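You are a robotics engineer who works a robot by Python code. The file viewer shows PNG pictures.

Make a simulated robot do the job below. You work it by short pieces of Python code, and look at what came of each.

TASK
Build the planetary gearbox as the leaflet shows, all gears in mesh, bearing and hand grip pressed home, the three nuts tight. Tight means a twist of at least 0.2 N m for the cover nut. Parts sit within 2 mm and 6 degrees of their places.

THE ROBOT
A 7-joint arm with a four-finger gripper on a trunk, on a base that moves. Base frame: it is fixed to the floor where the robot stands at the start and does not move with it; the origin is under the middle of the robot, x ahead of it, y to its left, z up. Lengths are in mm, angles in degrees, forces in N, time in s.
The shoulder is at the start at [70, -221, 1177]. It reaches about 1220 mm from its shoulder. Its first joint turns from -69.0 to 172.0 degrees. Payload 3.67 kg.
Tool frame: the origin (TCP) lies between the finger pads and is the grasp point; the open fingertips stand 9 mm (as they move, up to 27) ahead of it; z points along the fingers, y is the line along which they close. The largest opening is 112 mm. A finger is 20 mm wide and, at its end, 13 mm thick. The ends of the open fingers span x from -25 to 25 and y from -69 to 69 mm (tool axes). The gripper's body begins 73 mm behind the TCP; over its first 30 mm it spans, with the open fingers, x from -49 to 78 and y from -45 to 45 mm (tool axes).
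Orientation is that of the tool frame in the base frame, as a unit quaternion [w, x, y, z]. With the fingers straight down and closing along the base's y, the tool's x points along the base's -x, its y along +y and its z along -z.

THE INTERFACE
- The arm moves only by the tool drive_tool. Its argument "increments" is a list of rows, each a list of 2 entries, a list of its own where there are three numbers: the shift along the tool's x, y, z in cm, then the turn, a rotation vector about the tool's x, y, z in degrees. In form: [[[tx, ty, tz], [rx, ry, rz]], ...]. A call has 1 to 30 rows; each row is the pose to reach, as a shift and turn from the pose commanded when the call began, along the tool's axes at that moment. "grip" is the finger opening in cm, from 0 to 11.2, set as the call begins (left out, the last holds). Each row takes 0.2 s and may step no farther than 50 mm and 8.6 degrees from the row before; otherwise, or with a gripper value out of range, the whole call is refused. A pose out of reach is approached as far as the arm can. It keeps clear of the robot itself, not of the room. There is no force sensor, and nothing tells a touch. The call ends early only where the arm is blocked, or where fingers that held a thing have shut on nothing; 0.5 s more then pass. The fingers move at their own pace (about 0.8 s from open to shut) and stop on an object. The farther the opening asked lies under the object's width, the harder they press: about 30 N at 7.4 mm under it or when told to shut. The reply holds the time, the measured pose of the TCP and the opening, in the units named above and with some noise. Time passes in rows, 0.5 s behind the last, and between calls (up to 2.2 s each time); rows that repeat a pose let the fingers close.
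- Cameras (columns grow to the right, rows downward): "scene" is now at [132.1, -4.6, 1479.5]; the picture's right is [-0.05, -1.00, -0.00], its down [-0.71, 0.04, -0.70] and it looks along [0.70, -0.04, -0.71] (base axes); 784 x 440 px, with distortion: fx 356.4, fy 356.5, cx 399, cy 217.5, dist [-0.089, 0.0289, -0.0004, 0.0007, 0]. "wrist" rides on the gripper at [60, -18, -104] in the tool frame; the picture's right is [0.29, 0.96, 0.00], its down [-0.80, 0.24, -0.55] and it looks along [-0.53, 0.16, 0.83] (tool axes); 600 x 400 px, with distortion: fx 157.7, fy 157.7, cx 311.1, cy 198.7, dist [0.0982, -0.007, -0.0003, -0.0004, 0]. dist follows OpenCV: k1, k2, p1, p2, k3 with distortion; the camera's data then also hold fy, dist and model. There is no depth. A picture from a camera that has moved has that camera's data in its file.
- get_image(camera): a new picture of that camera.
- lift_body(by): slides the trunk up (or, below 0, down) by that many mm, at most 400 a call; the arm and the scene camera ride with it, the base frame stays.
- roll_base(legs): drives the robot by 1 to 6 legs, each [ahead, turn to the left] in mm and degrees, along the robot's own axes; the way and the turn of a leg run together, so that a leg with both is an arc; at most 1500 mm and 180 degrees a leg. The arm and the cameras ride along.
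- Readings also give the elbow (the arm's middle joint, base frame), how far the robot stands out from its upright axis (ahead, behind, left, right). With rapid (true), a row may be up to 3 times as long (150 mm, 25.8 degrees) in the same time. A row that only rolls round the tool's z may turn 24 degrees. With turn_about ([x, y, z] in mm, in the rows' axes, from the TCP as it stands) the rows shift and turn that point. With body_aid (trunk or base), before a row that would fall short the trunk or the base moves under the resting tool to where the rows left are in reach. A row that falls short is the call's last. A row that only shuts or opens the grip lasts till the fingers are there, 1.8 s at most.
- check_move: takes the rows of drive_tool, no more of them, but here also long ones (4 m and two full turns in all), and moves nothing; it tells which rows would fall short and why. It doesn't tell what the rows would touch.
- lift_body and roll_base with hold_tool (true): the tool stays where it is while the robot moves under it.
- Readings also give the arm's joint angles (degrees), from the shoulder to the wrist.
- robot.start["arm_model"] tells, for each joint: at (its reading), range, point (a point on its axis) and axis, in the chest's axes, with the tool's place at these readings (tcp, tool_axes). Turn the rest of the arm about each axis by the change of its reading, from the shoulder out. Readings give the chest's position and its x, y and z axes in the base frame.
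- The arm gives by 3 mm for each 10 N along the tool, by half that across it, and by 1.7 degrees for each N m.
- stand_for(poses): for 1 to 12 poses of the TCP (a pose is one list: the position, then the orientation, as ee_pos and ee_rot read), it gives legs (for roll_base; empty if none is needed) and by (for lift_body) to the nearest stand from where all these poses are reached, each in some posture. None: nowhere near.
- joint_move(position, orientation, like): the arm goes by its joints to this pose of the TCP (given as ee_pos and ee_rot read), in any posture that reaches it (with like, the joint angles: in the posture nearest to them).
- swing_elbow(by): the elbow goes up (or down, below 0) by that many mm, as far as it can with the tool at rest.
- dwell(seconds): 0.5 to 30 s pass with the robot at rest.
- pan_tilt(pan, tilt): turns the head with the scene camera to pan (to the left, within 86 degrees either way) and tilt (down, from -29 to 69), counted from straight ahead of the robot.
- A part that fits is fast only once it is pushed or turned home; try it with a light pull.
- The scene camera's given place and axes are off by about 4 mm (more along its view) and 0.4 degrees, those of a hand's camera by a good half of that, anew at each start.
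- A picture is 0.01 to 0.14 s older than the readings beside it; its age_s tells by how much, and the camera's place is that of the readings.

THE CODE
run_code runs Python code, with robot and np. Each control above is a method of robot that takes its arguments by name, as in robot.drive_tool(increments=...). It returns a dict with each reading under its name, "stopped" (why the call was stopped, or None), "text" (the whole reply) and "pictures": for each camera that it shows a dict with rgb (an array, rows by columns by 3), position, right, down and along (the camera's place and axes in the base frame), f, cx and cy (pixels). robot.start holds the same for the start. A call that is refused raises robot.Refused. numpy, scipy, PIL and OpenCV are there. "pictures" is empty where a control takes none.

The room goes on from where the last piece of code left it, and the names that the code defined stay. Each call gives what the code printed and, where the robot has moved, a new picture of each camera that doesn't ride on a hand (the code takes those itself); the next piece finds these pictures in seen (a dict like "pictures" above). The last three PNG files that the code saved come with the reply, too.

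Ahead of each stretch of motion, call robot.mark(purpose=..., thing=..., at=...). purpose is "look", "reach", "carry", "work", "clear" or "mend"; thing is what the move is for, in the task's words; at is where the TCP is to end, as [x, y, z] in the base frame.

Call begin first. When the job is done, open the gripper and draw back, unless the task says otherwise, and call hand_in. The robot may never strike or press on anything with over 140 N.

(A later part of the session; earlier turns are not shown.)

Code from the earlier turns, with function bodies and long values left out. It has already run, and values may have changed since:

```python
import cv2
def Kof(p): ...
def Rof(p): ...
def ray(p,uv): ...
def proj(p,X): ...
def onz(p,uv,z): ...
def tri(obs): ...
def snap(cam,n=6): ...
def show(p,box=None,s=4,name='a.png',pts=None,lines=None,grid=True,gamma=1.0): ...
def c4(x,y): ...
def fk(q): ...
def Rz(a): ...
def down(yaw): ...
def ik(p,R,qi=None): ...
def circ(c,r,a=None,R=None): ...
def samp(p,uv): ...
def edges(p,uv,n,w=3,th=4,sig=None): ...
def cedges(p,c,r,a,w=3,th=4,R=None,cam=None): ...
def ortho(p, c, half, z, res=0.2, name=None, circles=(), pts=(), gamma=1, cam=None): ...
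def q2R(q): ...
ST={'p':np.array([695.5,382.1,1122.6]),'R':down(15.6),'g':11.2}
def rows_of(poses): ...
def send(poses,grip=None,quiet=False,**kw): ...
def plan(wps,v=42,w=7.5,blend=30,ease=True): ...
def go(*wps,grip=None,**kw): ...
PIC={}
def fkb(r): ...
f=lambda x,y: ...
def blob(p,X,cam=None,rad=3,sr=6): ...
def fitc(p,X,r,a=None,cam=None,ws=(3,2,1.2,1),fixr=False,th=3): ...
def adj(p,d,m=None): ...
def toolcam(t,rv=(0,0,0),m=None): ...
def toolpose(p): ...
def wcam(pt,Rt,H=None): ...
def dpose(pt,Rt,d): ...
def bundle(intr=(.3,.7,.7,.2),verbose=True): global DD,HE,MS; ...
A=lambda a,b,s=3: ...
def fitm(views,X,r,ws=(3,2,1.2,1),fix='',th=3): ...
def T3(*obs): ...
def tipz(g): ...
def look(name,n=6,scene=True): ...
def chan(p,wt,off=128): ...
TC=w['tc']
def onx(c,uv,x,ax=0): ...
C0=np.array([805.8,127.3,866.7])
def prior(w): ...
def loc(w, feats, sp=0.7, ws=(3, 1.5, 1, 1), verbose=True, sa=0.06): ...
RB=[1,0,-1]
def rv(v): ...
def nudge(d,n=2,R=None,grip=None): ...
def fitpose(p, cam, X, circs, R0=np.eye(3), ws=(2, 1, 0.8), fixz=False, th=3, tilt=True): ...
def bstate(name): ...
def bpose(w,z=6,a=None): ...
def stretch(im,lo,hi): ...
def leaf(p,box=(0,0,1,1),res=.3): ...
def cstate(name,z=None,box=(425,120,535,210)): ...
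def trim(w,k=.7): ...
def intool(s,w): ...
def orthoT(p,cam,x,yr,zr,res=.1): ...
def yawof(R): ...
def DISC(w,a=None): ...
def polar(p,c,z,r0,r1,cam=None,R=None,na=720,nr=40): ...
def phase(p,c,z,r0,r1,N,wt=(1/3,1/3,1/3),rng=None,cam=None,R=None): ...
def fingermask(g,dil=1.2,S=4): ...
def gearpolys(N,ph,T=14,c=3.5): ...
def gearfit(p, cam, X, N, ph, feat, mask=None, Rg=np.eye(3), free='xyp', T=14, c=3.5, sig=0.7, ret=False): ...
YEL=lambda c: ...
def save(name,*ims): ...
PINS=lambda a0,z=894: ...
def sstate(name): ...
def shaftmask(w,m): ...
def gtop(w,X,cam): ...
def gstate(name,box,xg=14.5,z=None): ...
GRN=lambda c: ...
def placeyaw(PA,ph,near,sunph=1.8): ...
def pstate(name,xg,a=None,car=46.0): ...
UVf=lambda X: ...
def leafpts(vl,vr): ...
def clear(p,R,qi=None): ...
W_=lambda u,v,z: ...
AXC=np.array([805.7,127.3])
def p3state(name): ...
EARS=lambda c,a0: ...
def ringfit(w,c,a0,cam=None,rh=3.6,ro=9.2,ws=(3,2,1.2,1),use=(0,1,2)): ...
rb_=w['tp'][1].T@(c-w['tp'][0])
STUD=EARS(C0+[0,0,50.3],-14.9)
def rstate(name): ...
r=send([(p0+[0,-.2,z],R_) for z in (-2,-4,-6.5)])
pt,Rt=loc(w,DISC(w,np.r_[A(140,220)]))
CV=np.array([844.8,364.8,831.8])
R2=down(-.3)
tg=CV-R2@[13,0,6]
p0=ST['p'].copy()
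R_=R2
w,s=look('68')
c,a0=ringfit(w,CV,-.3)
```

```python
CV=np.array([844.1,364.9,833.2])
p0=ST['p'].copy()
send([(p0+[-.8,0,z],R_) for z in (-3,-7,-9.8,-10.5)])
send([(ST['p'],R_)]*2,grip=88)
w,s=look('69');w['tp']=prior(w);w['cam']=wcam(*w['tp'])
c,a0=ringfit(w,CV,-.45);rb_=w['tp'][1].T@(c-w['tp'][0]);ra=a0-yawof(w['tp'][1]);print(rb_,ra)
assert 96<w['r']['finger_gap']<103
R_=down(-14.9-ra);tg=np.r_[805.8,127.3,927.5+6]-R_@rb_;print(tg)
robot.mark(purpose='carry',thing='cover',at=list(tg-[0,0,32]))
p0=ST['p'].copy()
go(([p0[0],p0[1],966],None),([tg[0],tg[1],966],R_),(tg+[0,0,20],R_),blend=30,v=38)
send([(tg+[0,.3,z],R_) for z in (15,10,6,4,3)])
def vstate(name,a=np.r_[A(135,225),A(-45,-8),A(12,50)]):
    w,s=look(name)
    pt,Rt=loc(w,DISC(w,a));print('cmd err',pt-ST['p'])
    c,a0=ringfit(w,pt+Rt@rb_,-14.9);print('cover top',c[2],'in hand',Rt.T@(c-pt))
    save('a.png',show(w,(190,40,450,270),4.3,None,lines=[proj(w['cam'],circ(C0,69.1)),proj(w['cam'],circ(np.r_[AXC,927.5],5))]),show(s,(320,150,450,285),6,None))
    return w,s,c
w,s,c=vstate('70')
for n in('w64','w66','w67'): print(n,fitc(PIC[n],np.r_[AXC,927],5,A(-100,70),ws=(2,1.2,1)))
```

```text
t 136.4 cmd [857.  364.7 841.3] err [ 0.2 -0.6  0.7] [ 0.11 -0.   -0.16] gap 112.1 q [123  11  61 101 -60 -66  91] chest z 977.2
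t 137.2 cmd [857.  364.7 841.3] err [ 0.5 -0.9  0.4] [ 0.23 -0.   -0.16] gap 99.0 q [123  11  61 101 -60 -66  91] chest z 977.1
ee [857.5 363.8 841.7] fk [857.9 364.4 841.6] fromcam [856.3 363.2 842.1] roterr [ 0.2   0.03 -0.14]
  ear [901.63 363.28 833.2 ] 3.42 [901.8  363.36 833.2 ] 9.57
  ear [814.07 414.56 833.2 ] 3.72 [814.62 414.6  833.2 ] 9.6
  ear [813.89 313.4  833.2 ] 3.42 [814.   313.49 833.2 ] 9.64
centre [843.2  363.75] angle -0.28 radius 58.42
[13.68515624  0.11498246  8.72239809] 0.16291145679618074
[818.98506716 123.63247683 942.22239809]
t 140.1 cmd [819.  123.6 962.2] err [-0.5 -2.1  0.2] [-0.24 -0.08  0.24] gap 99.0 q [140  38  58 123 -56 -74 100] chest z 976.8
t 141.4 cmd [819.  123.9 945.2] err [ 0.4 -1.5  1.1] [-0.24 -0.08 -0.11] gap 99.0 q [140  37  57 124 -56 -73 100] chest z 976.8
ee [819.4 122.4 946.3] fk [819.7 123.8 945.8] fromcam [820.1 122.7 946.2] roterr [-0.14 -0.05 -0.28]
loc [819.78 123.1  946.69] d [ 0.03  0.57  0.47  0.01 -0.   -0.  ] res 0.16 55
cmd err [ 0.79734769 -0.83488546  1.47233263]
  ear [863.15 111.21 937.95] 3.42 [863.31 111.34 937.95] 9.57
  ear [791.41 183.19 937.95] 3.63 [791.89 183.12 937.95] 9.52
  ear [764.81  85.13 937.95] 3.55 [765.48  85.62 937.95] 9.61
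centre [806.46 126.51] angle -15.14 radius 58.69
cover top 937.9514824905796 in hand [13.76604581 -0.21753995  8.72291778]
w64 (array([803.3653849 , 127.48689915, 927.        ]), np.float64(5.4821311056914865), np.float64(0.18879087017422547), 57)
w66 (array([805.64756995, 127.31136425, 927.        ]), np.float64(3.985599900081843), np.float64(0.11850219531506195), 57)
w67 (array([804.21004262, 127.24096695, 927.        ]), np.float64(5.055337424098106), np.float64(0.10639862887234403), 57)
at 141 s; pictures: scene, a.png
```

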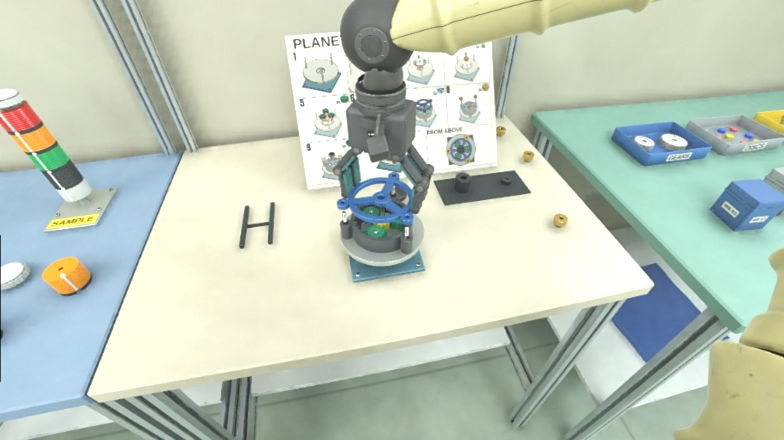

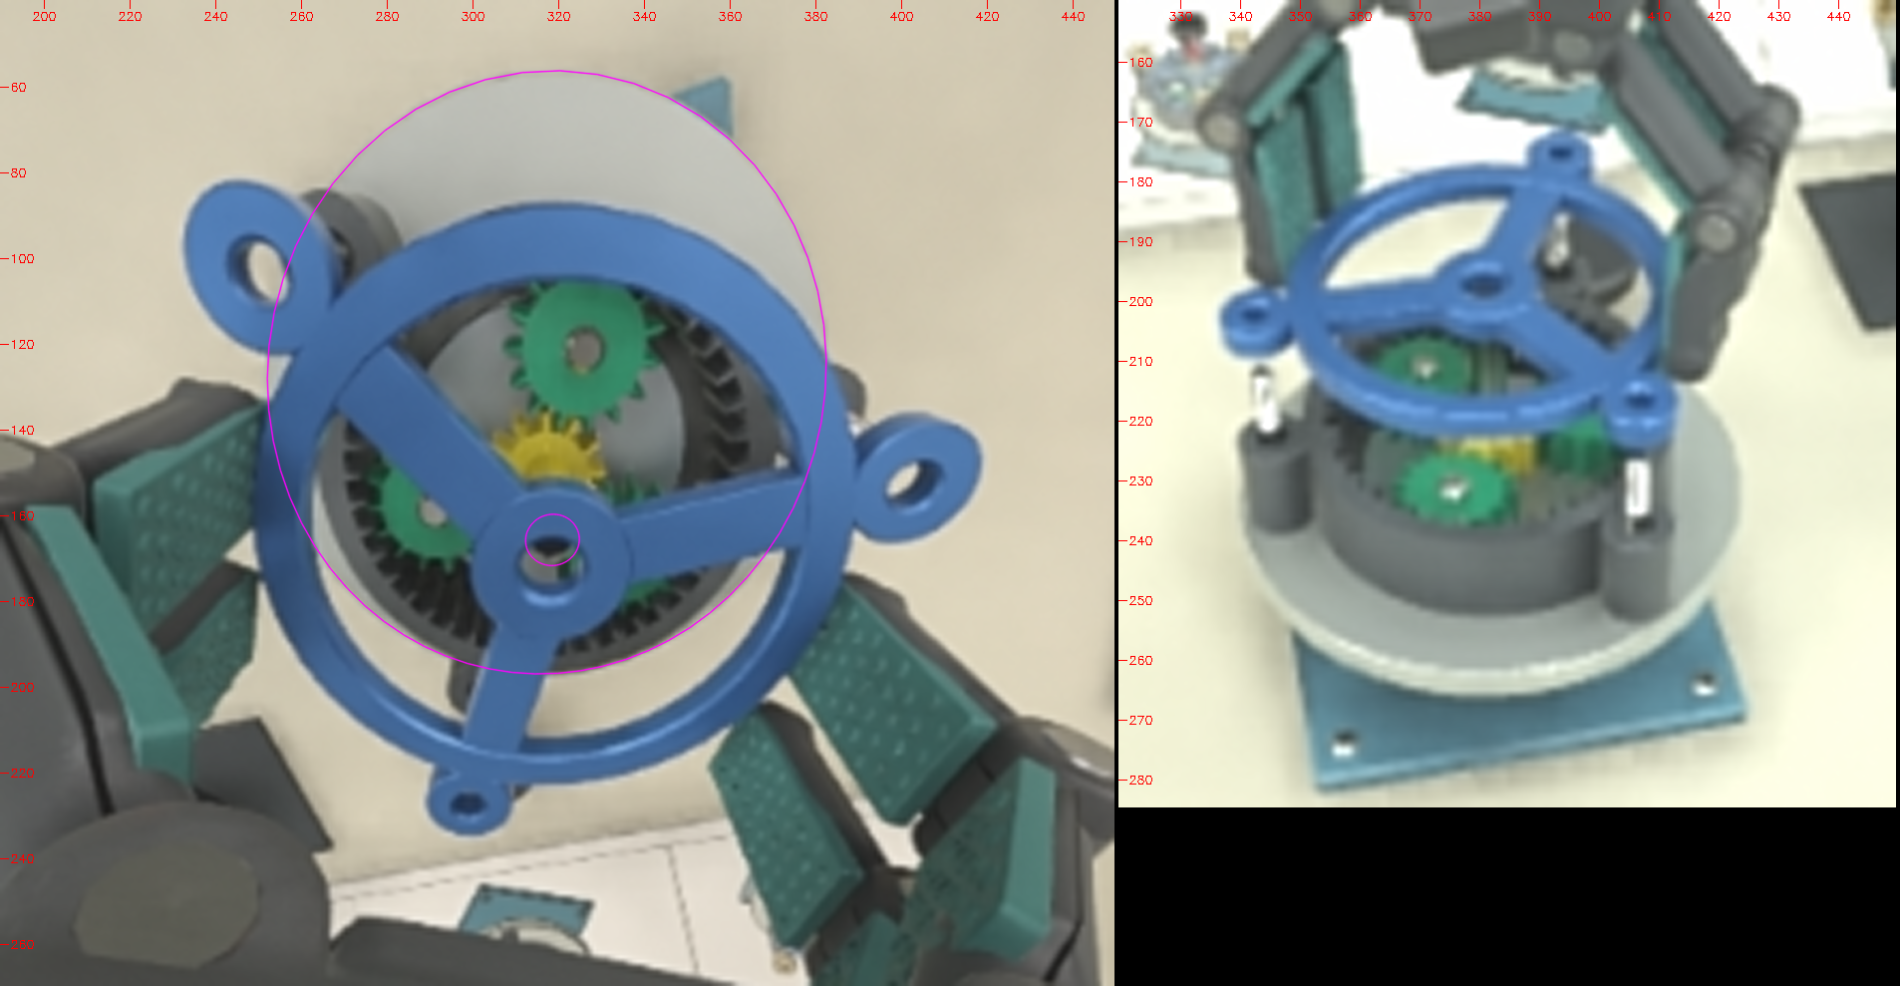

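```python
R_=Rz(.15)@R_
p0=ST['p']+[-.8,.5,0]
send([(p0+[0,0,z],R_) for z in (-1,-2.5,-4,-5.5,-7,-9,-11,-12)])
w,s,c=vstate('71')
```

```text
t 143.2 cmd [818.2 124.4 933.2] err [-0.3 -0.6  0.3] [-0.13 -0.1  -0.03] gap 99.0 q [138  37  57 124 -58 -72 101] chest z 978.3
ee [817.9 123.8 933.5] fk [817.9 123.4 934.9] fromcam [817.6 122.9 933.5] roterr [-0.05 -0.08 -0.04]
loc [819.05 123.15 933.41] d [ 1.27 -0.22 -0.08 -0.   -0.01 -0.  ] res 0.23 54
cmd err [ 0.86123293 -1.28731804  0.18893295]
  ear [862.52 111.53 924.66] 3.39 [862.65 111.78 924.66] 9.65
  ear [790.44 182.93 924.66] 3.57 [790.78 183.02 924.66] 9.52
  ear [764.41  86.55 924.66] 2.8 [764.99  85.34 924.66] 9.6
centre [805.79 127.  ] angle -15.18 radius 58.22
cover top 924.6642769530439 in hand [13.8203824   0.30892061  8.72204556]
at 143 s; pictures: scene, a.png
```

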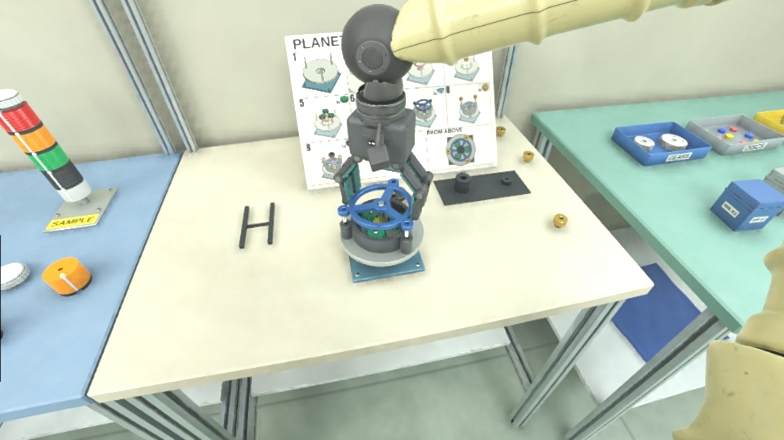

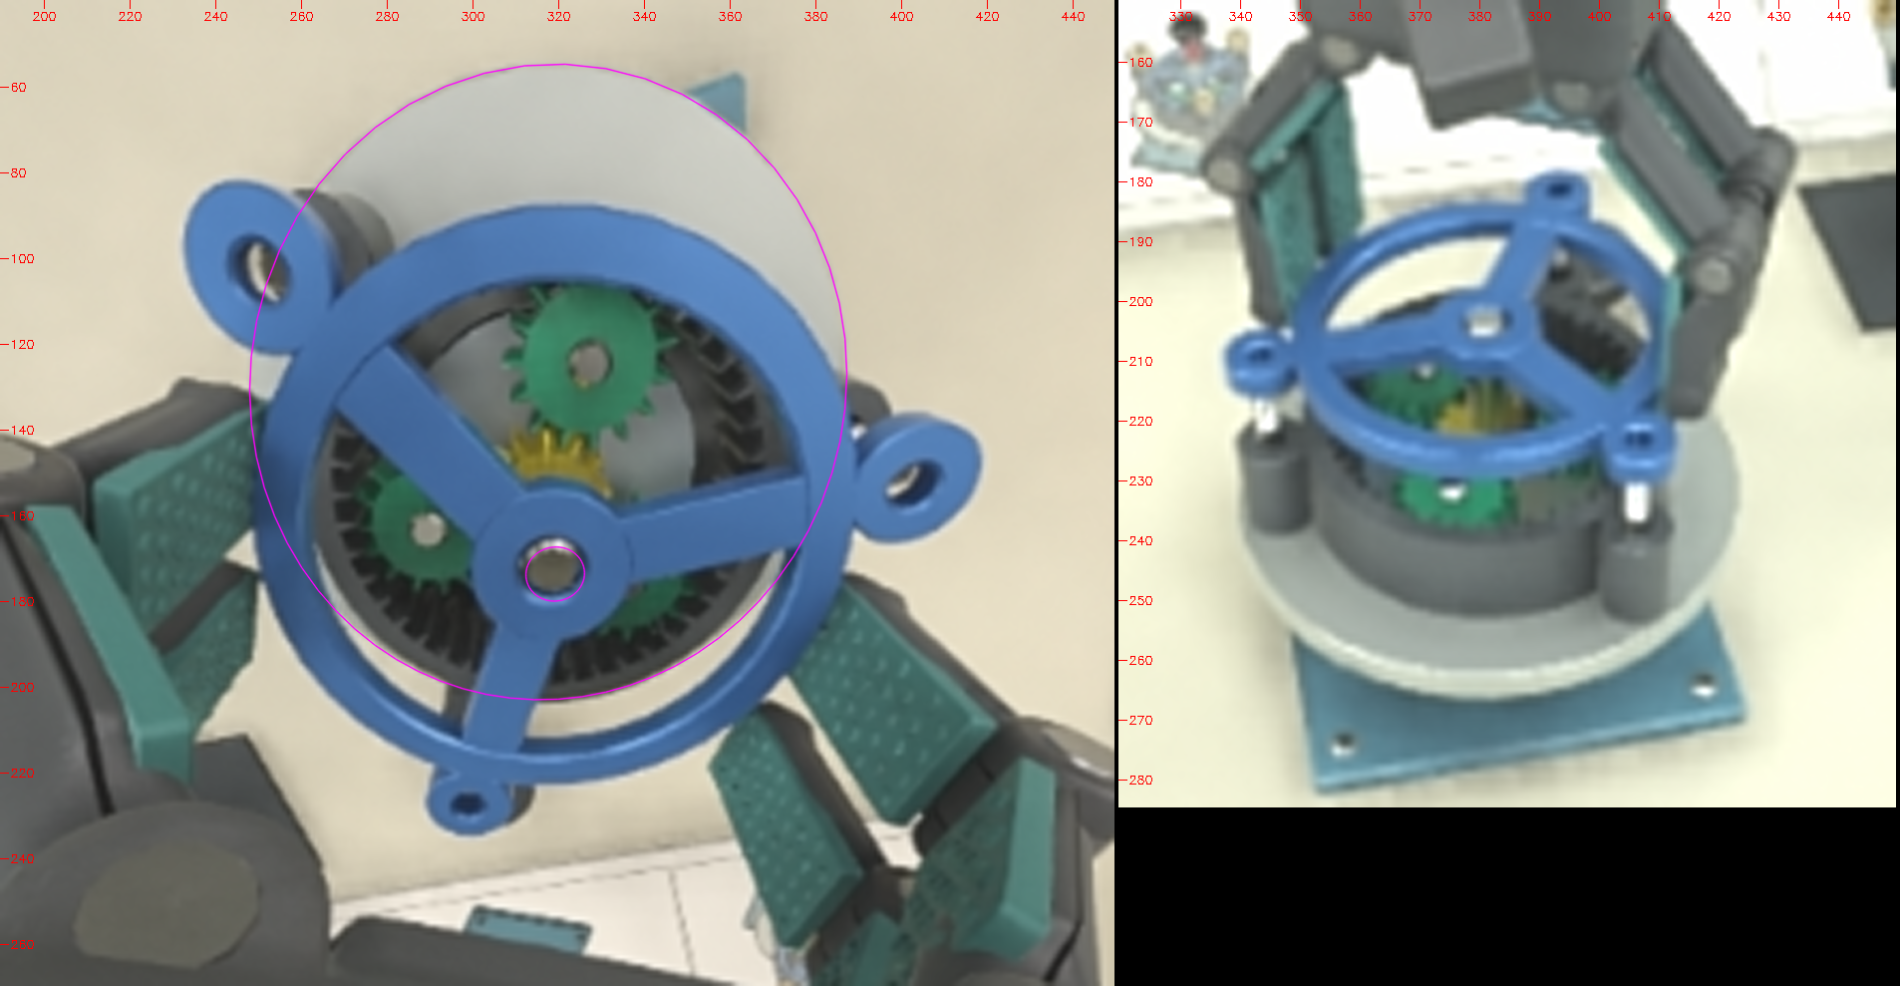

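```python
p0=ST['p']+[0,.45,0]
r=send([(p0+[0,0,z],R_) for z in (-.7,-2,-3.5,-5.2,-7)])
w=look('72',scene=False);pt,Rt=loc(w,DISC(w,A(140,220)));print(pt-ST['p'])
if pt[2]-ST['p'][2]<2.5:
    send([(p0+[0,0,z],R_) for z in (-10,-14,-18,-21.5,-24,-25.5)])
w,s=look('73');pt,Rt=loc(w,DISC(w,A(140,220)));print(pt-ST['p'],pt+Rt@rb_)
save('a.png',show(w,(190,30,450,270),4.3,None,lines=[proj(w['cam'],circ(C0,69.1))],gamma=.8),show(s,(320,150,450,285),6,None))
```

```text
t 144.7 cmd [818.2 124.9 926.2] err [-0.4  0.   1.8] [-0.24 -0.08 -0.03] gap 99.0 q [138  37  57 124 -58 -71 101] chest z 978.3
ee [817.8 124.9 928. ] fk [817.5 124.5 927.4] fromcam [818.  123.7 926.5] roterr [-0.13 -0.07  0.04]
loc [818.71 123.51 927.07] d [ 0.79 -0.78 -0.17 -0.01 -0.01  0.  ] res 0.18 27
[ 0.52030025 -1.37398736  0.84279036]
t 146.0 cmd [818.2 124.9 907.7] err [-0.3 -1.5  5.3] [-0.13 -0.1   0.09] gap 99.0 q [138  37  56 125 -60 -70 102] chest z 978.4
ee [817.9 123.4 913. ] fk [817.2 123.2 912. ] fromcam [818.6 123.7 912.1] roterr [ 0.1  -0.13  0.19]
loc [818.62 123.11 912.4 ] d [ 0.35 -0.43 -0.18 -0.   -0.    0.  ] res 0.1 27
[ 0.43433182 -1.77132937  4.67359205] [805.43315359 126.71462837 903.64871578]
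at 146 s; pictures: scene, a.png
```

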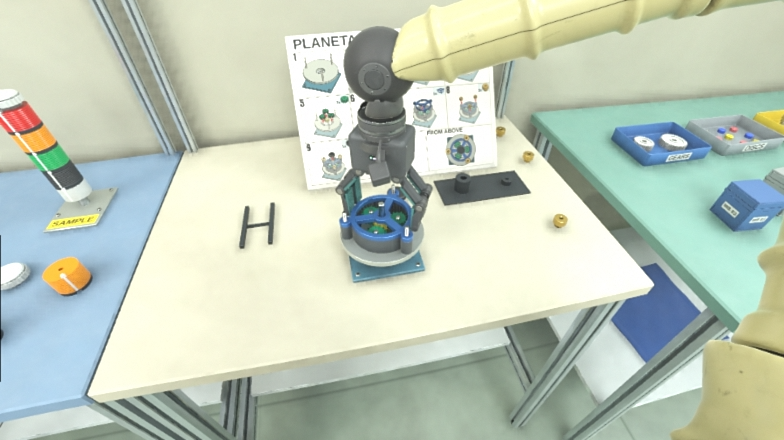

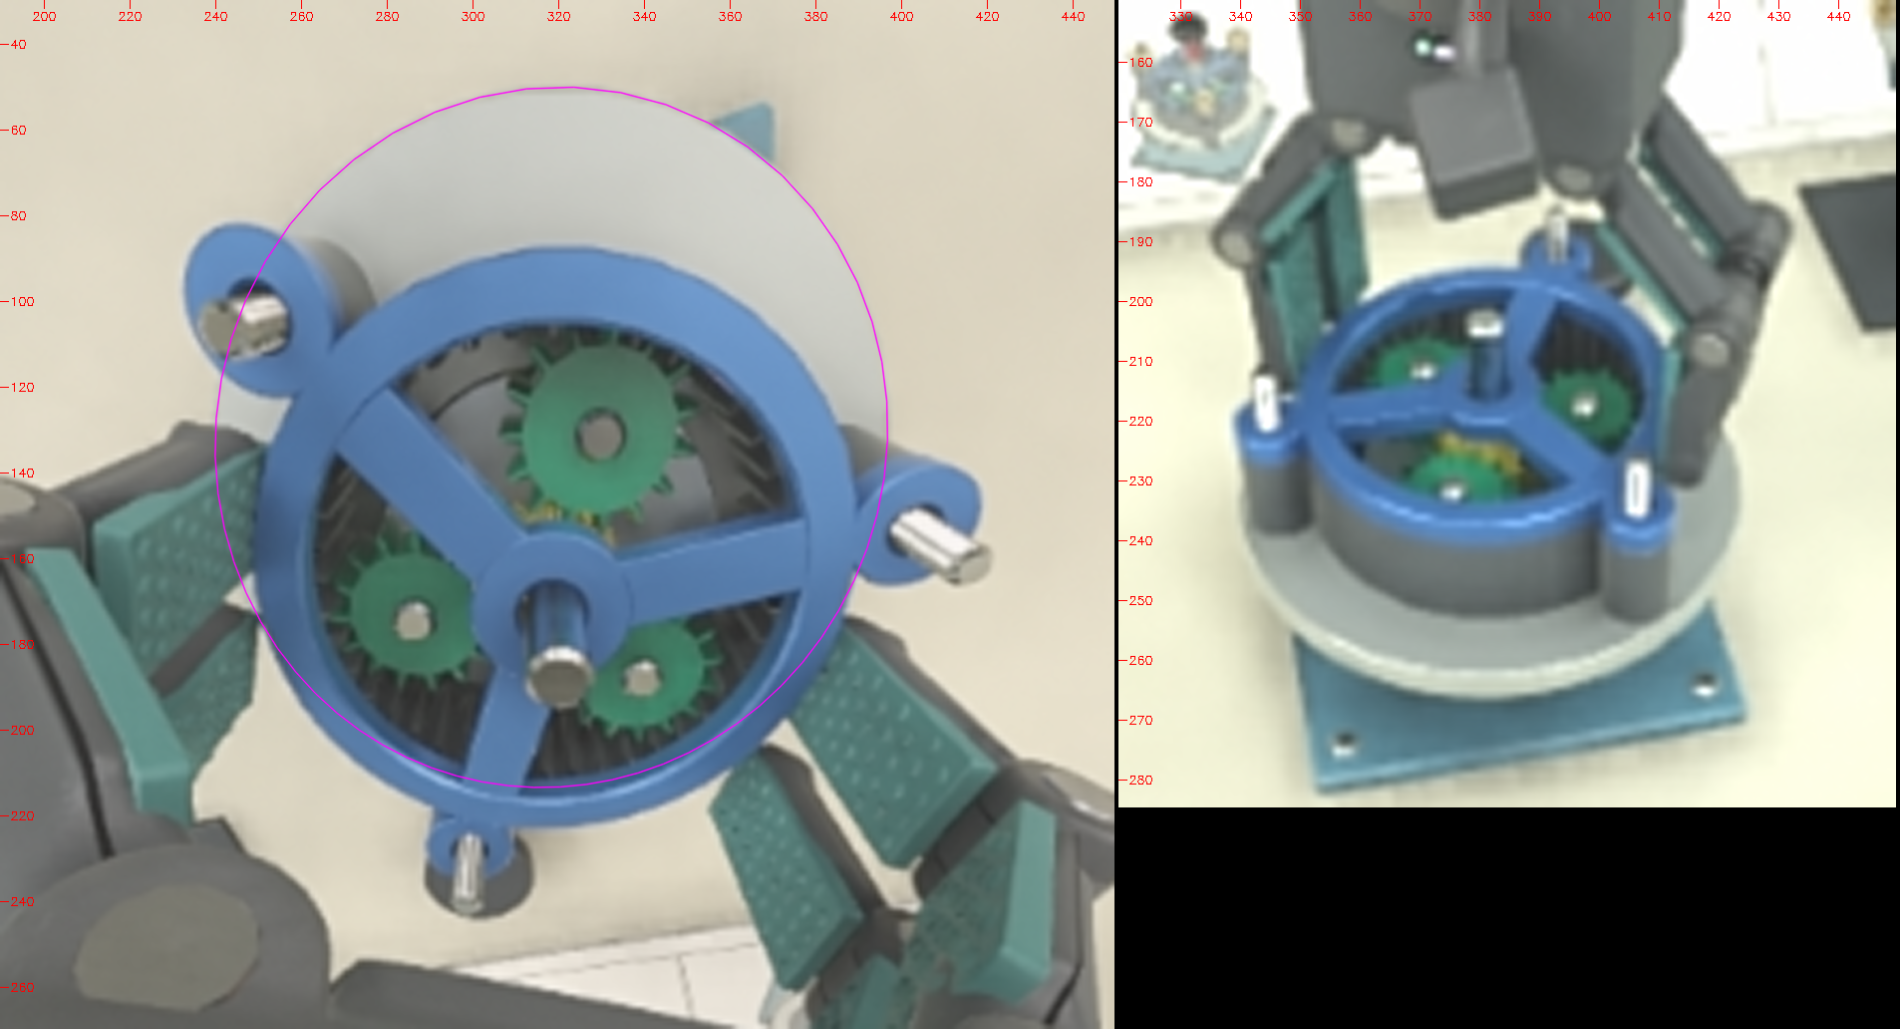

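```python
robot.mark(purpose='clear',thing='cover',at=[818.3,124.2,965])
send([([818.3,124.3,911],R_)])
send([([818.3,124.2,912],R_)],grip=110)
go(([818.3,124.2,965],R_))
w,s=look('74');pt,Rt=loc(w,DISC(w,np.r_[A(135,225),A(-100,-15),A(15,100)]))
BL=chan(w,[-1,0,1])
print(fitpose(BL,w['cam'],np.r_[AXC,901],[(BL,[0,0,0],49.5,np.r_[A(0,90),A(120,210),A(240,330)]),(BL,[0,0,0],42,np.r_[A(120,210)])]))
a_=np.r_[A(0,60),A(-90,-35)]
for n in('s73','s74'): print(n,fitm([(chan(PIC[n],[-1,0,1]),a_)],np.r_[AXC,902],49.5,fix='xyr'))
print('ring',fitm([(PIC['s68'],a_)],np.r_[AXC,895],49.5,fix='xyr'))
save('a.png',ortho(w,C0,75,901,.15,cam=w['cam'],circles=[(AXC,49.5)]+[(q,9.5) for q in STUD]),show(s,(330,175,435,285),8,None))
save('b.png',*[show(PIC[n],(0,185,70,240),9,None) for n in('w13',)],show(PIC['w18'],(135,170,190,215),10,None),show(s,(545,205,577,235),16,None))
```

```text
t 146.5 cmd [818.3 124.3 911. ] err [-0.1 -1.1  2.4] [-0.11  0.01  0.09] gap 99.0 q [138  37  56 125 -60 -70 101] chest z 978.1
t 147.2 cmd [818.3 124.2 912. ] err [-0.2 -1.4  1.5] [-0.11  0.01 -0.26] gap 109.6 q [138  37  56 125 -59 -70 102] chest z 978.3
t 148.4 cmd [818.3 124.2 965. ] err [-1.9  0.7 -1.2] [ 0.    0.   -0.49] gap 109.6 q [140  38  58 123 -55 -74 100] chest z 976.5
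ee [816.4 124.9 963.8] fk [817.7 124.  962.1] fromcam [816.4 125.6 961.9] roterr [ 0.05 -0.08 -0.42]
loc [817.23 124.93 963.13] d [ 0.85 -0.31  0.28 -0.   -0.01  0.  ] res 0.26 88
(array([805.09, 126.86, 904.44,  -0.12,   0.52]), 0.1)
s73 (array([805.7 , 127.3 , 902.95,  49.5 ]), 0.1)
s74 (array([805.7 , 127.3 , 902.66,  49.5 ]), 0.19)
ring (array([805.7 , 127.3 , 896.41,  49.5 ]), 0.2)
at 148 s; pictures: scene, a.png, b.png
```

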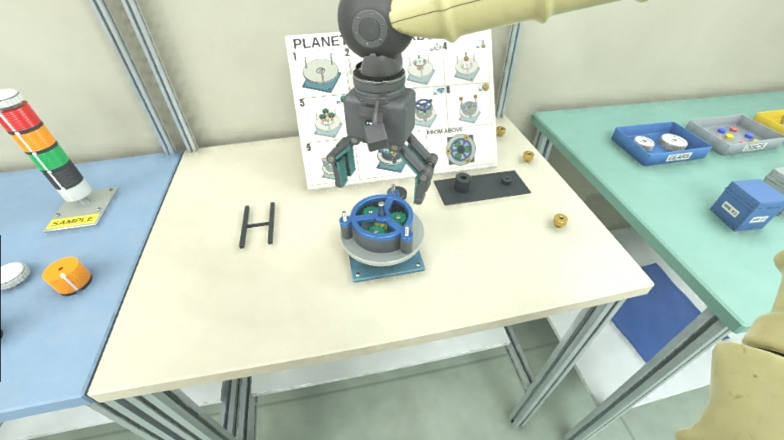

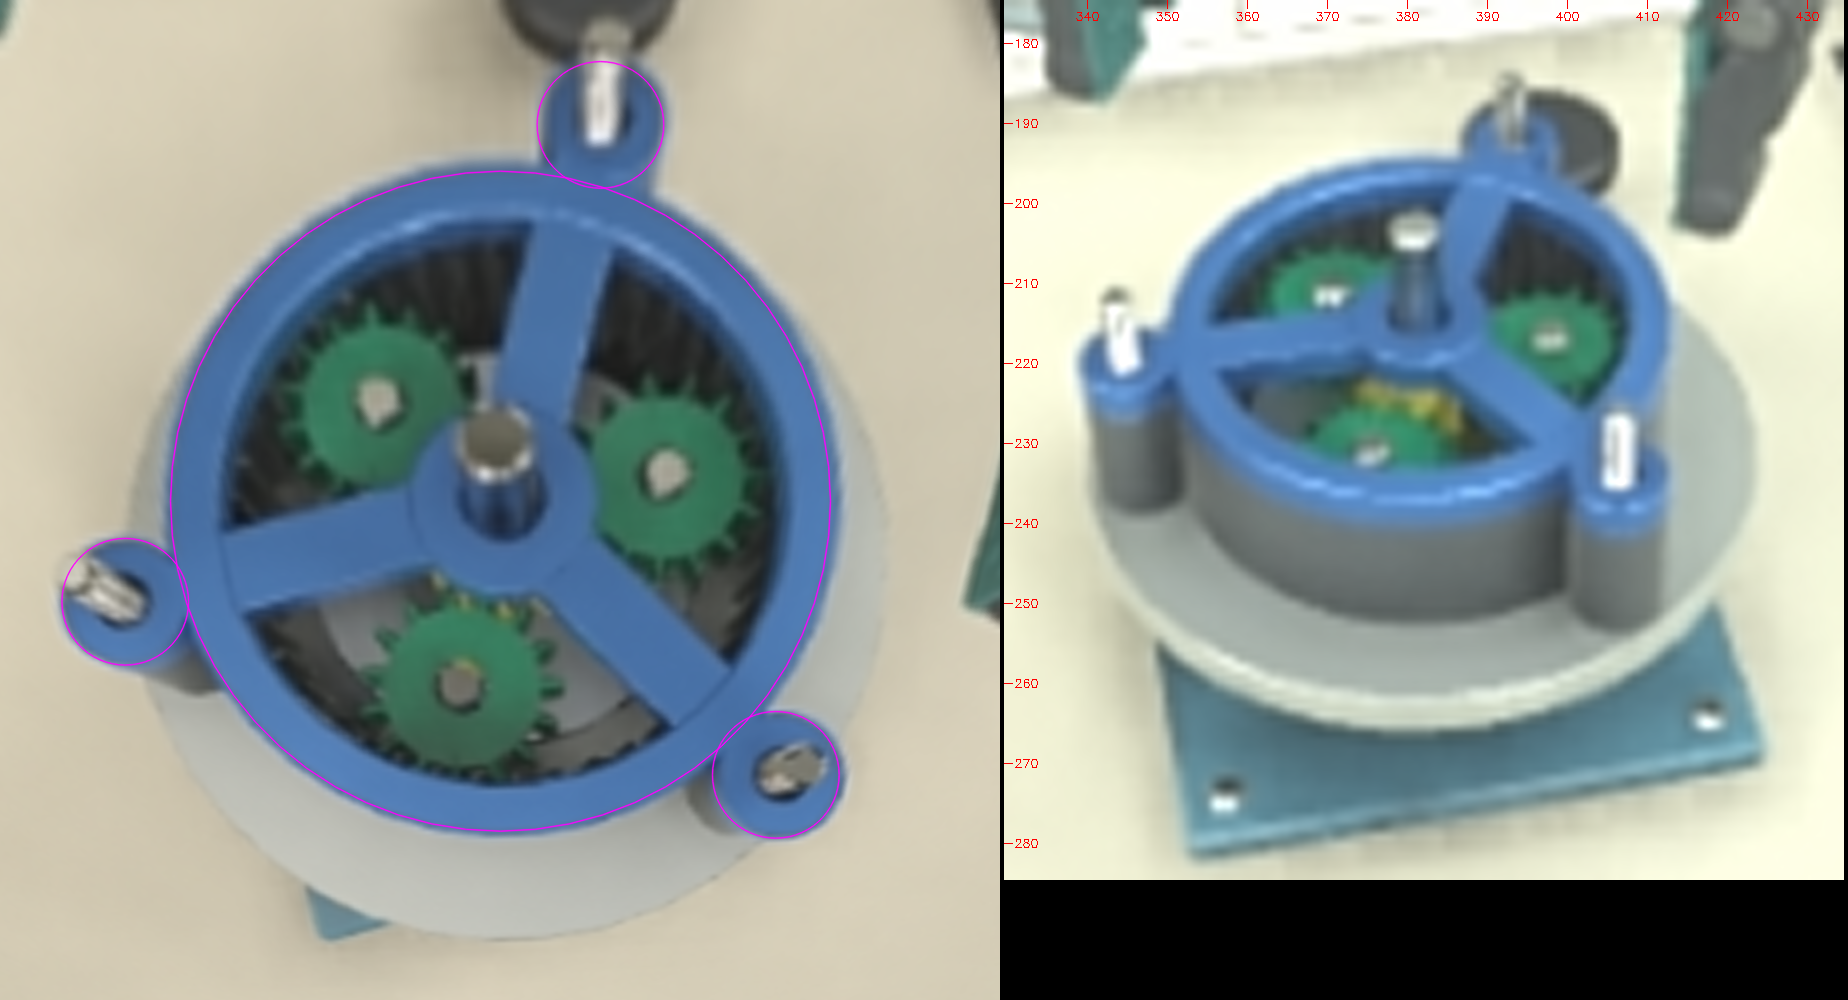

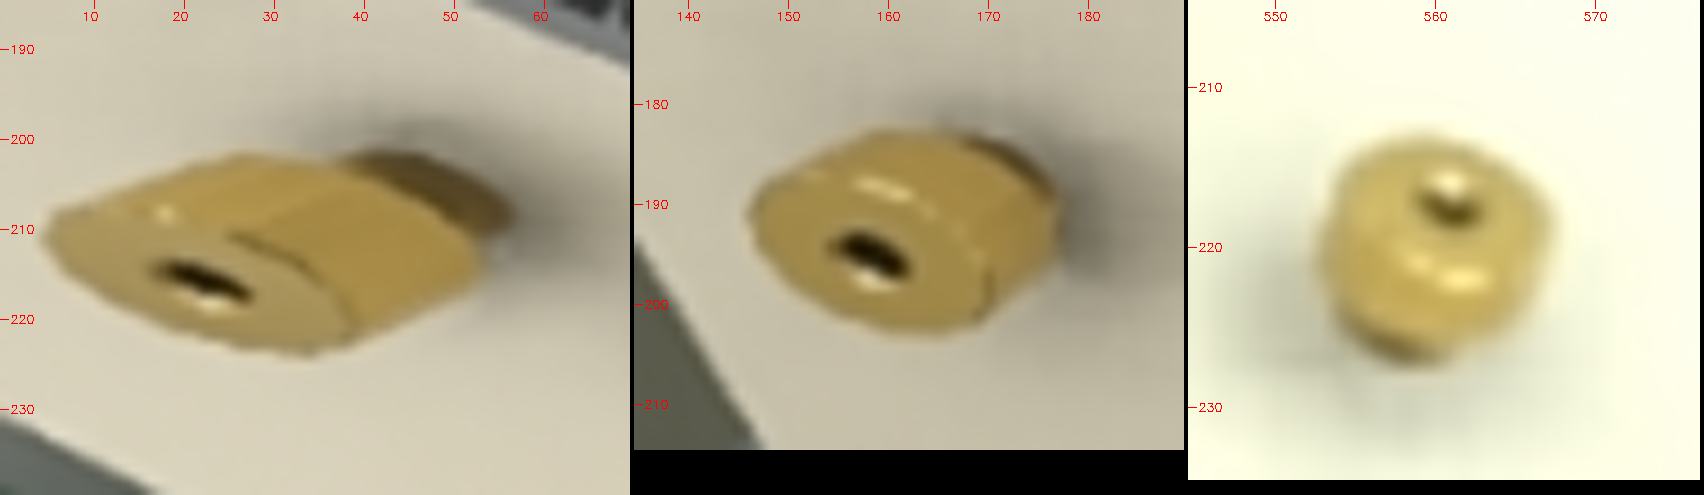

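```python
STUD=EARS(C0+[0,0,51.2],-14.9)
def vis(w,P_,m):
    uv=np.round(proj(w['cam'],P_)).astype(int);ok=(uv[:,0]>4)&(uv[:,0]<595)&(uv[:,1]>4)&(uv[:,1]<245)
    ok[ok]&=~m[uv[ok,1],uv[ok,0]];return ok
COV={'o':[805.5,127.1,903,50.0],'i':[805.5,127.1,903,42.3]}
def FEAT(w,held=None):
    cam=w['cam']=wcam(*prior(w));o=cam['position'];m=fingermask(w['r']['finger_gap'],dil=3.5).astype(np.uint8)
    if held is not None:
        for r_,z0,z1 in held: cv2.fillConvexPoly(m,cv2.convexHull(np.round(proj(TC,np.vstack([circ([0,0,z0],r_+3),circ([0,0,z1],r_+3)]))).astype(np.int32)),1)
    for q in STUD: cv2.fillConvexPoly(m,cv2.convexHull(np.round(proj(cam,np.vstack([circ([q[0],q[1],z],r_) for z,r_ in((903,12),(912,14),(926,14))]))).astype(np.int32)),1)
    m=m>0;a=A(0,360);n=circ([0,0,0],1,a);off=np.abs((a+14.9+60)%120-60);BL=chan(w,[-1,0,1]);F=[]
    for k,sg in(('o',1),('i',-1)):
        c=np.array(COV[k][:3]);P_=circ(c,COV[k][3],a);ok=(sg*((o-P_)*n).sum(1)<0)&(off>14)&vis(w,P_,m);F.append((BL,c,COV[k][3],a[ok]))
    P_=circ(C0,69.1,a);ok=vis(w,P_,m)
    for z in(875,885,895,903):
        Q=P_+(o-P_)*((z-C0[2])/(o[2]-C0[2]));ok&=np.linalg.norm(Q[:,:2]-C0[:2],axis=1)>53.5
        for q in STUD: ok&=np.linalg.norm(Q[:,:2]-q[:2],axis=1)>13
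    ok&=((o-P_)*n).sum(1)<5
    F.append((chan(w,RB),C0,69.1,a[ok]));return F
F=FEAT(w);print([len(x[3]) for x in F]);loc(w,F[2:])
for k,x in zip('oi',F): print(k,fitc(x[0],x[1],x[2],x[3]) if len(x[3])>8 else None)
Xo,ro,_,_=fitc(F[0][0],F[0][1],50,F[0][3]);COV['o']=[Xo[0],Xo[1],903,ro]
save('b.png',*[ortho(w,q,7,q[2],.05,cam=w['cam'],circles=[(q,3)]) for q in STUD])
NUT=np.array([885.1,-199.0,838.6]);R_=down(115);tg=NUT-R_@[0,0,15]
robot.mark(purpose='reach',thing='cover nut',at=list(tg))
go(([tg[0],tg[1],950],down(90)),(tg+[0,0,30],R_),grip=40,blend=40,w=8.3)
send([(tg+[0,0,z],R_) for z in (21,12,5,1,0)])
def nstate(name,X,box):
    w,s=look(name);w['tp']=prior(w);w['cam']=wcam(*w['tp'])
    h=fitc(w,X,3.3,ws=(4,3,2,1));yw=yawof(w['tp'][1]);o=fitc(w,h[0],12,A(-60,90)+yw,ws=(2,1.2,1))
    print('hole',np.round(h[0],2),round(h[1],2),'rim',np.round(o[0],2),round(o[1],2),'tool',np.round(w['tp'][1].T@(h[0]-w['tp'][0]),2),np.round(w['tp'][1].T@(o[0]-w['tp'][0]),2))
    save('a.png',show(w,(275,140,360,220),11,None),show(s,box,8,None))
    return w,s,w['tp'][1].T@(o[0]-w['tp'][0])
w,s,e=nstate('75',NUT,(510,150,620,260))
```

```text
[81, 21, 51]
loc [817.23 124.93 963.1 ] d [ 0.85 -0.32  0.25 -0.   -0.01  0.  ] res 0.16 51
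o (array([804.43132724, 127.19360732, 903.        ]), np.float64(49.802857784726854), np.float64(0.09767492198880905), 81)
i (array([803.869594  , 127.33431203, 903.        ]), np.float64(41.51216553478665), np.float64(0.08751475838363072), 21)
t 152.5 cmd [ 885.1 -199.   883.6] err [-2.2 -2.2  1.8] [-0.25  0.03 -0.25] gap 40.1 q [136  80  57 126 -77 -96 -54] chest z 976.6
t 153.9 cmd [ 885.1 -199.   853.6] err [-0.8 -0.1  1.3] [-0.16 -0.04 -0.35] gap 40.1 q [132  81  58 127 -79 -94 -54] chest z 976.6
ee [ 884.3 -199.1  854.9] fk [ 884.4 -199.8  854.1] fromcam [ 883.9 -198.5  853.9] roterr [-0.2   0.2  -0.32]
hole [ 886.49 -198.19  838.6 ] 3.91 rim [ 886.11 -197.34  838.6 ] 11.23 tool [ 0.43 -2.49 15.78] [-0.5  -2.5  15.78]
at 154 s; pictures: scene, b.png, a.png
```

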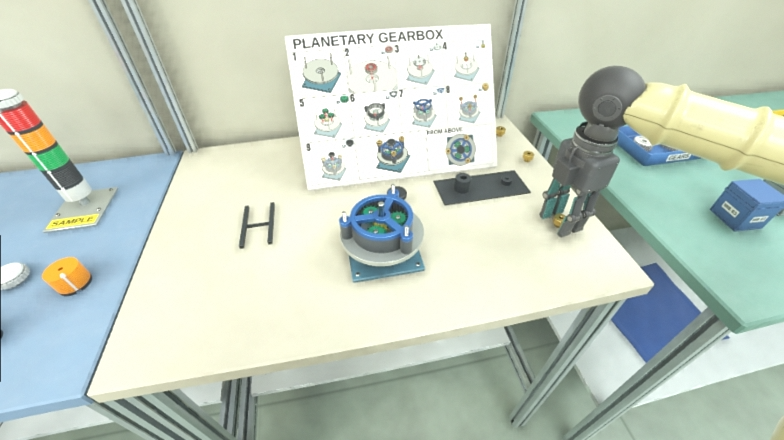

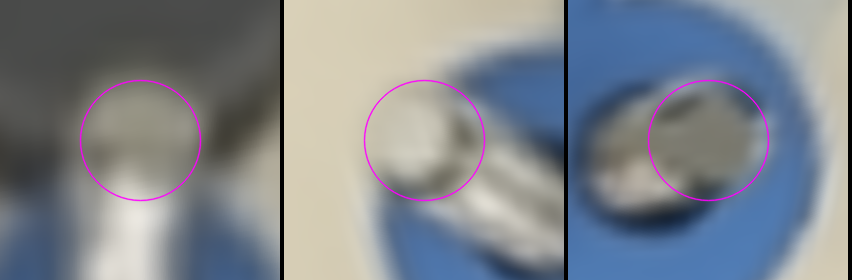

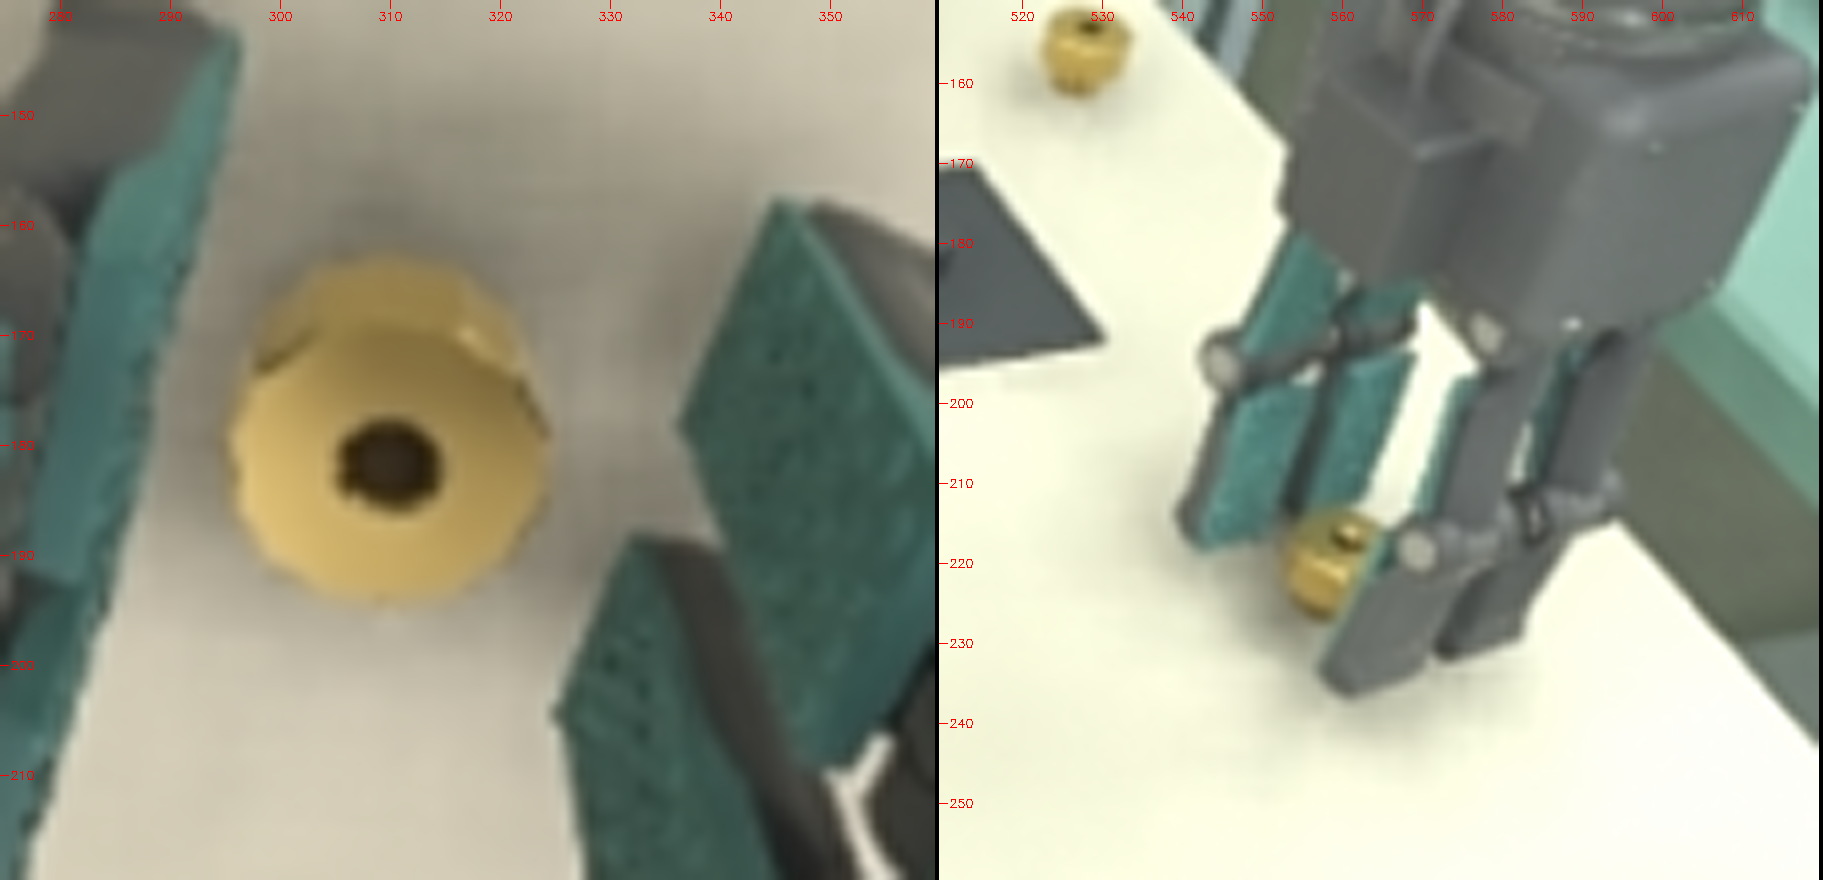

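```python
w74=PIC['w74'];F=FEAT(w74);loc(w74,F[2:],verbose=False)
for k,x in zip('oi',F):
    Xo,ro,_,_=fitc(x[0],[805,127.2,901.5],x[2],x[3]);print(Xo,ro);COV[k]=[Xo[0],Xo[1],901.5,ro]
COV['i']=COV['o'][:3]+[fitm([(F[1][0]|{'cam':w74['cam']},F[1][3])],COV['o'][:3],42,fix='xyz')[0][3]];print(COV)
nudge(R_@[.2,-2.4,1.2],n=2,grip=30)
send([(ST['p'],R_)]*2,grip=12)
w,s,e=nstate('76',NUT+[1,1,0],(510,150,620,260));zn=e[2]
assert 19<w['r']['finger_gap']<25
SI=2;R_=down(245);tg=STUD[SI]+[0,0,21+zn]
robot.mark(purpose='carry',thing='cover nut',at=list(tg))
p0=ST['p'].copy()
ps=plan([([p0[0],p0[1],900],down(120)),([p0[0]-10,p0[1]+25,985],down(150)),([tg[0],tg[1],990],down(238)),(tg+[0,0,20],R_)],blend=25,w=8.3)
print(robot.check_move(increments=rows_of(ps))['text'])
send(ps);r=send([(tg+[0,0,z],R_) for z in (13,8,5,4)]);print(r['text'])
def nut_on(name,SI):
    w,s=look(name);F=FEAT(w,[(12.3,zn,zn+13)]);print([len(x[3]) for x in F])
    F=[x for x in F if len(x[3])>3]
    pt,Rt=loc(w,F)
    h=fitc(w,[0,0,zn],3.8,cam=TC,ws=(2,1.2,1));o=fitc(w,[0,0,zn],11.9,A(125,235),cam=TC,ws=(2,1.2,1),fixr=True)
    print('nut in hand',np.round(h[0],2),round(h[1],2),np.round(o[0],2),'cmd err',np.round(pt-ST['p'],2))
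    e=pt+Rt@[0,0,zn+21]-STUD[SI];print('nut bottom vs stud top',np.round(e,2),'yaw',round(yawof(Rt),2))
    save('a.png',show(w,(200,40,440,250),4.5,None,lines=[proj(w['cam'],circ(q,3)) for q in STUD],pts=np.vstack([proj(w['cam'],circ(x[1],x[2],x[3])) for x in F])),show(s,(320,150,450,285),6,None))
    return w,s,e
w,s,e=nut_on('77',SI)
```

```text
[804.9071698  127.23532682 901.5       ] 50.26625369518411
[804.35581666 127.38041196 901.5       ] 41.91923844050091
{'o': [np.float64(804.9071697978062), np.float64(127.23532681649134), 901.5, np.float64(50.26625369518411)], 'i': [np.float64(804.9071697978062), np.float64(127.23532681649134), 901.5, np.float64(41.62)]}
t 154.4 cmd [ 887.4 -198.2  852.4] err [-1.5 -0.   1.8] [-0.19  0.12  0.16] gap 30.2 q [132  80  58 127 -79 -94 -55] chest z 976.6
t 155.2 cmd [ 887.4 -198.2  852.4] err [-1.1  0.2  1.4] [-0.13  0.22 -0.19] gap 22.4 q [132  80  58 127 -79 -94 -54] chest z 976.6
ee [ 886.3 -198.   853.8] fk [ 886.6 -199.3  852.8] fromcam [ 886.7 -198.9  853.5] roterr [-0.08  0.13 -0.19]
hole [ 886.31 -198.04  838.6 ] 3.93 rim [ 886.17 -197.82  838.6 ] 11.66 tool [-0.45 -0.03 15.06] [-0.71  0.01 15.06]
every row is in reach
t 159.4 cmd [764.6  86.  974. ] err [ 0.4 -0.8  3.4] [-0.04 -0.16 -0.  ] gap 22.4 q [ 127   47   80  130  -60  -88 -150] chest z 975.6
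t 160.3 cmd [764.6  86.  958. ] err [ 1.5 -1.4  1.1] [-0.1  -0.06 -0.16] gap 22.4 q [ 126   47   79  131  -62  -87 -149] chest z 975.6
t: 160.3
ee_pos: [766.1, 84.6, 959.1]
ee_rot: [0.001, 0.844, 0.536, 0.0]
finger_gap: 22.4
joint angles: [125.9, 47.3, 78.7, 131.0, -61.7, -86.6, -149.0]
elbow: [780.8, -394.2, 1192.1]
joints allow a turn about the tool's z of: [360.0, -30.0]
trunk travel left (down, up): [-425.0, 415.0]
robot x, y, heading: [261.3, 61.0, 15.5]
stands out: [543.0, 280.0, 300.0, 664.0]
chest position: [260.5, 60.7, 975.6]
chest axes: [[0.9635, 0.2679, -0.0003], [-0.2679, 0.9635, 0.0004], [0.0004, -0.0003, 1.0]]
head pan, tilt: [-12.0, 43.0]
ee [766.1  84.6 959.1] fk [765.5  85.  958.2] fromcam [765.8  84.8 959.4] roterr [-0.08 -0.03 -0.14]
[72, 0, 34]
loc [765.29  85.32 958.44] d [-0.67  0.61 -0.8  -0.   -0.01  0.01] res 0.1 106
nut in hand [-0.27 -0.45 15.06] 3.68 [-0.71 -0.47 15.06] cmd err [ 0.65 -0.69  0.48]
nut bottom vs stud top [ 0.67 -0.74  4.48] yaw -115.13
at 160 s; pictures: scene, a.png
```

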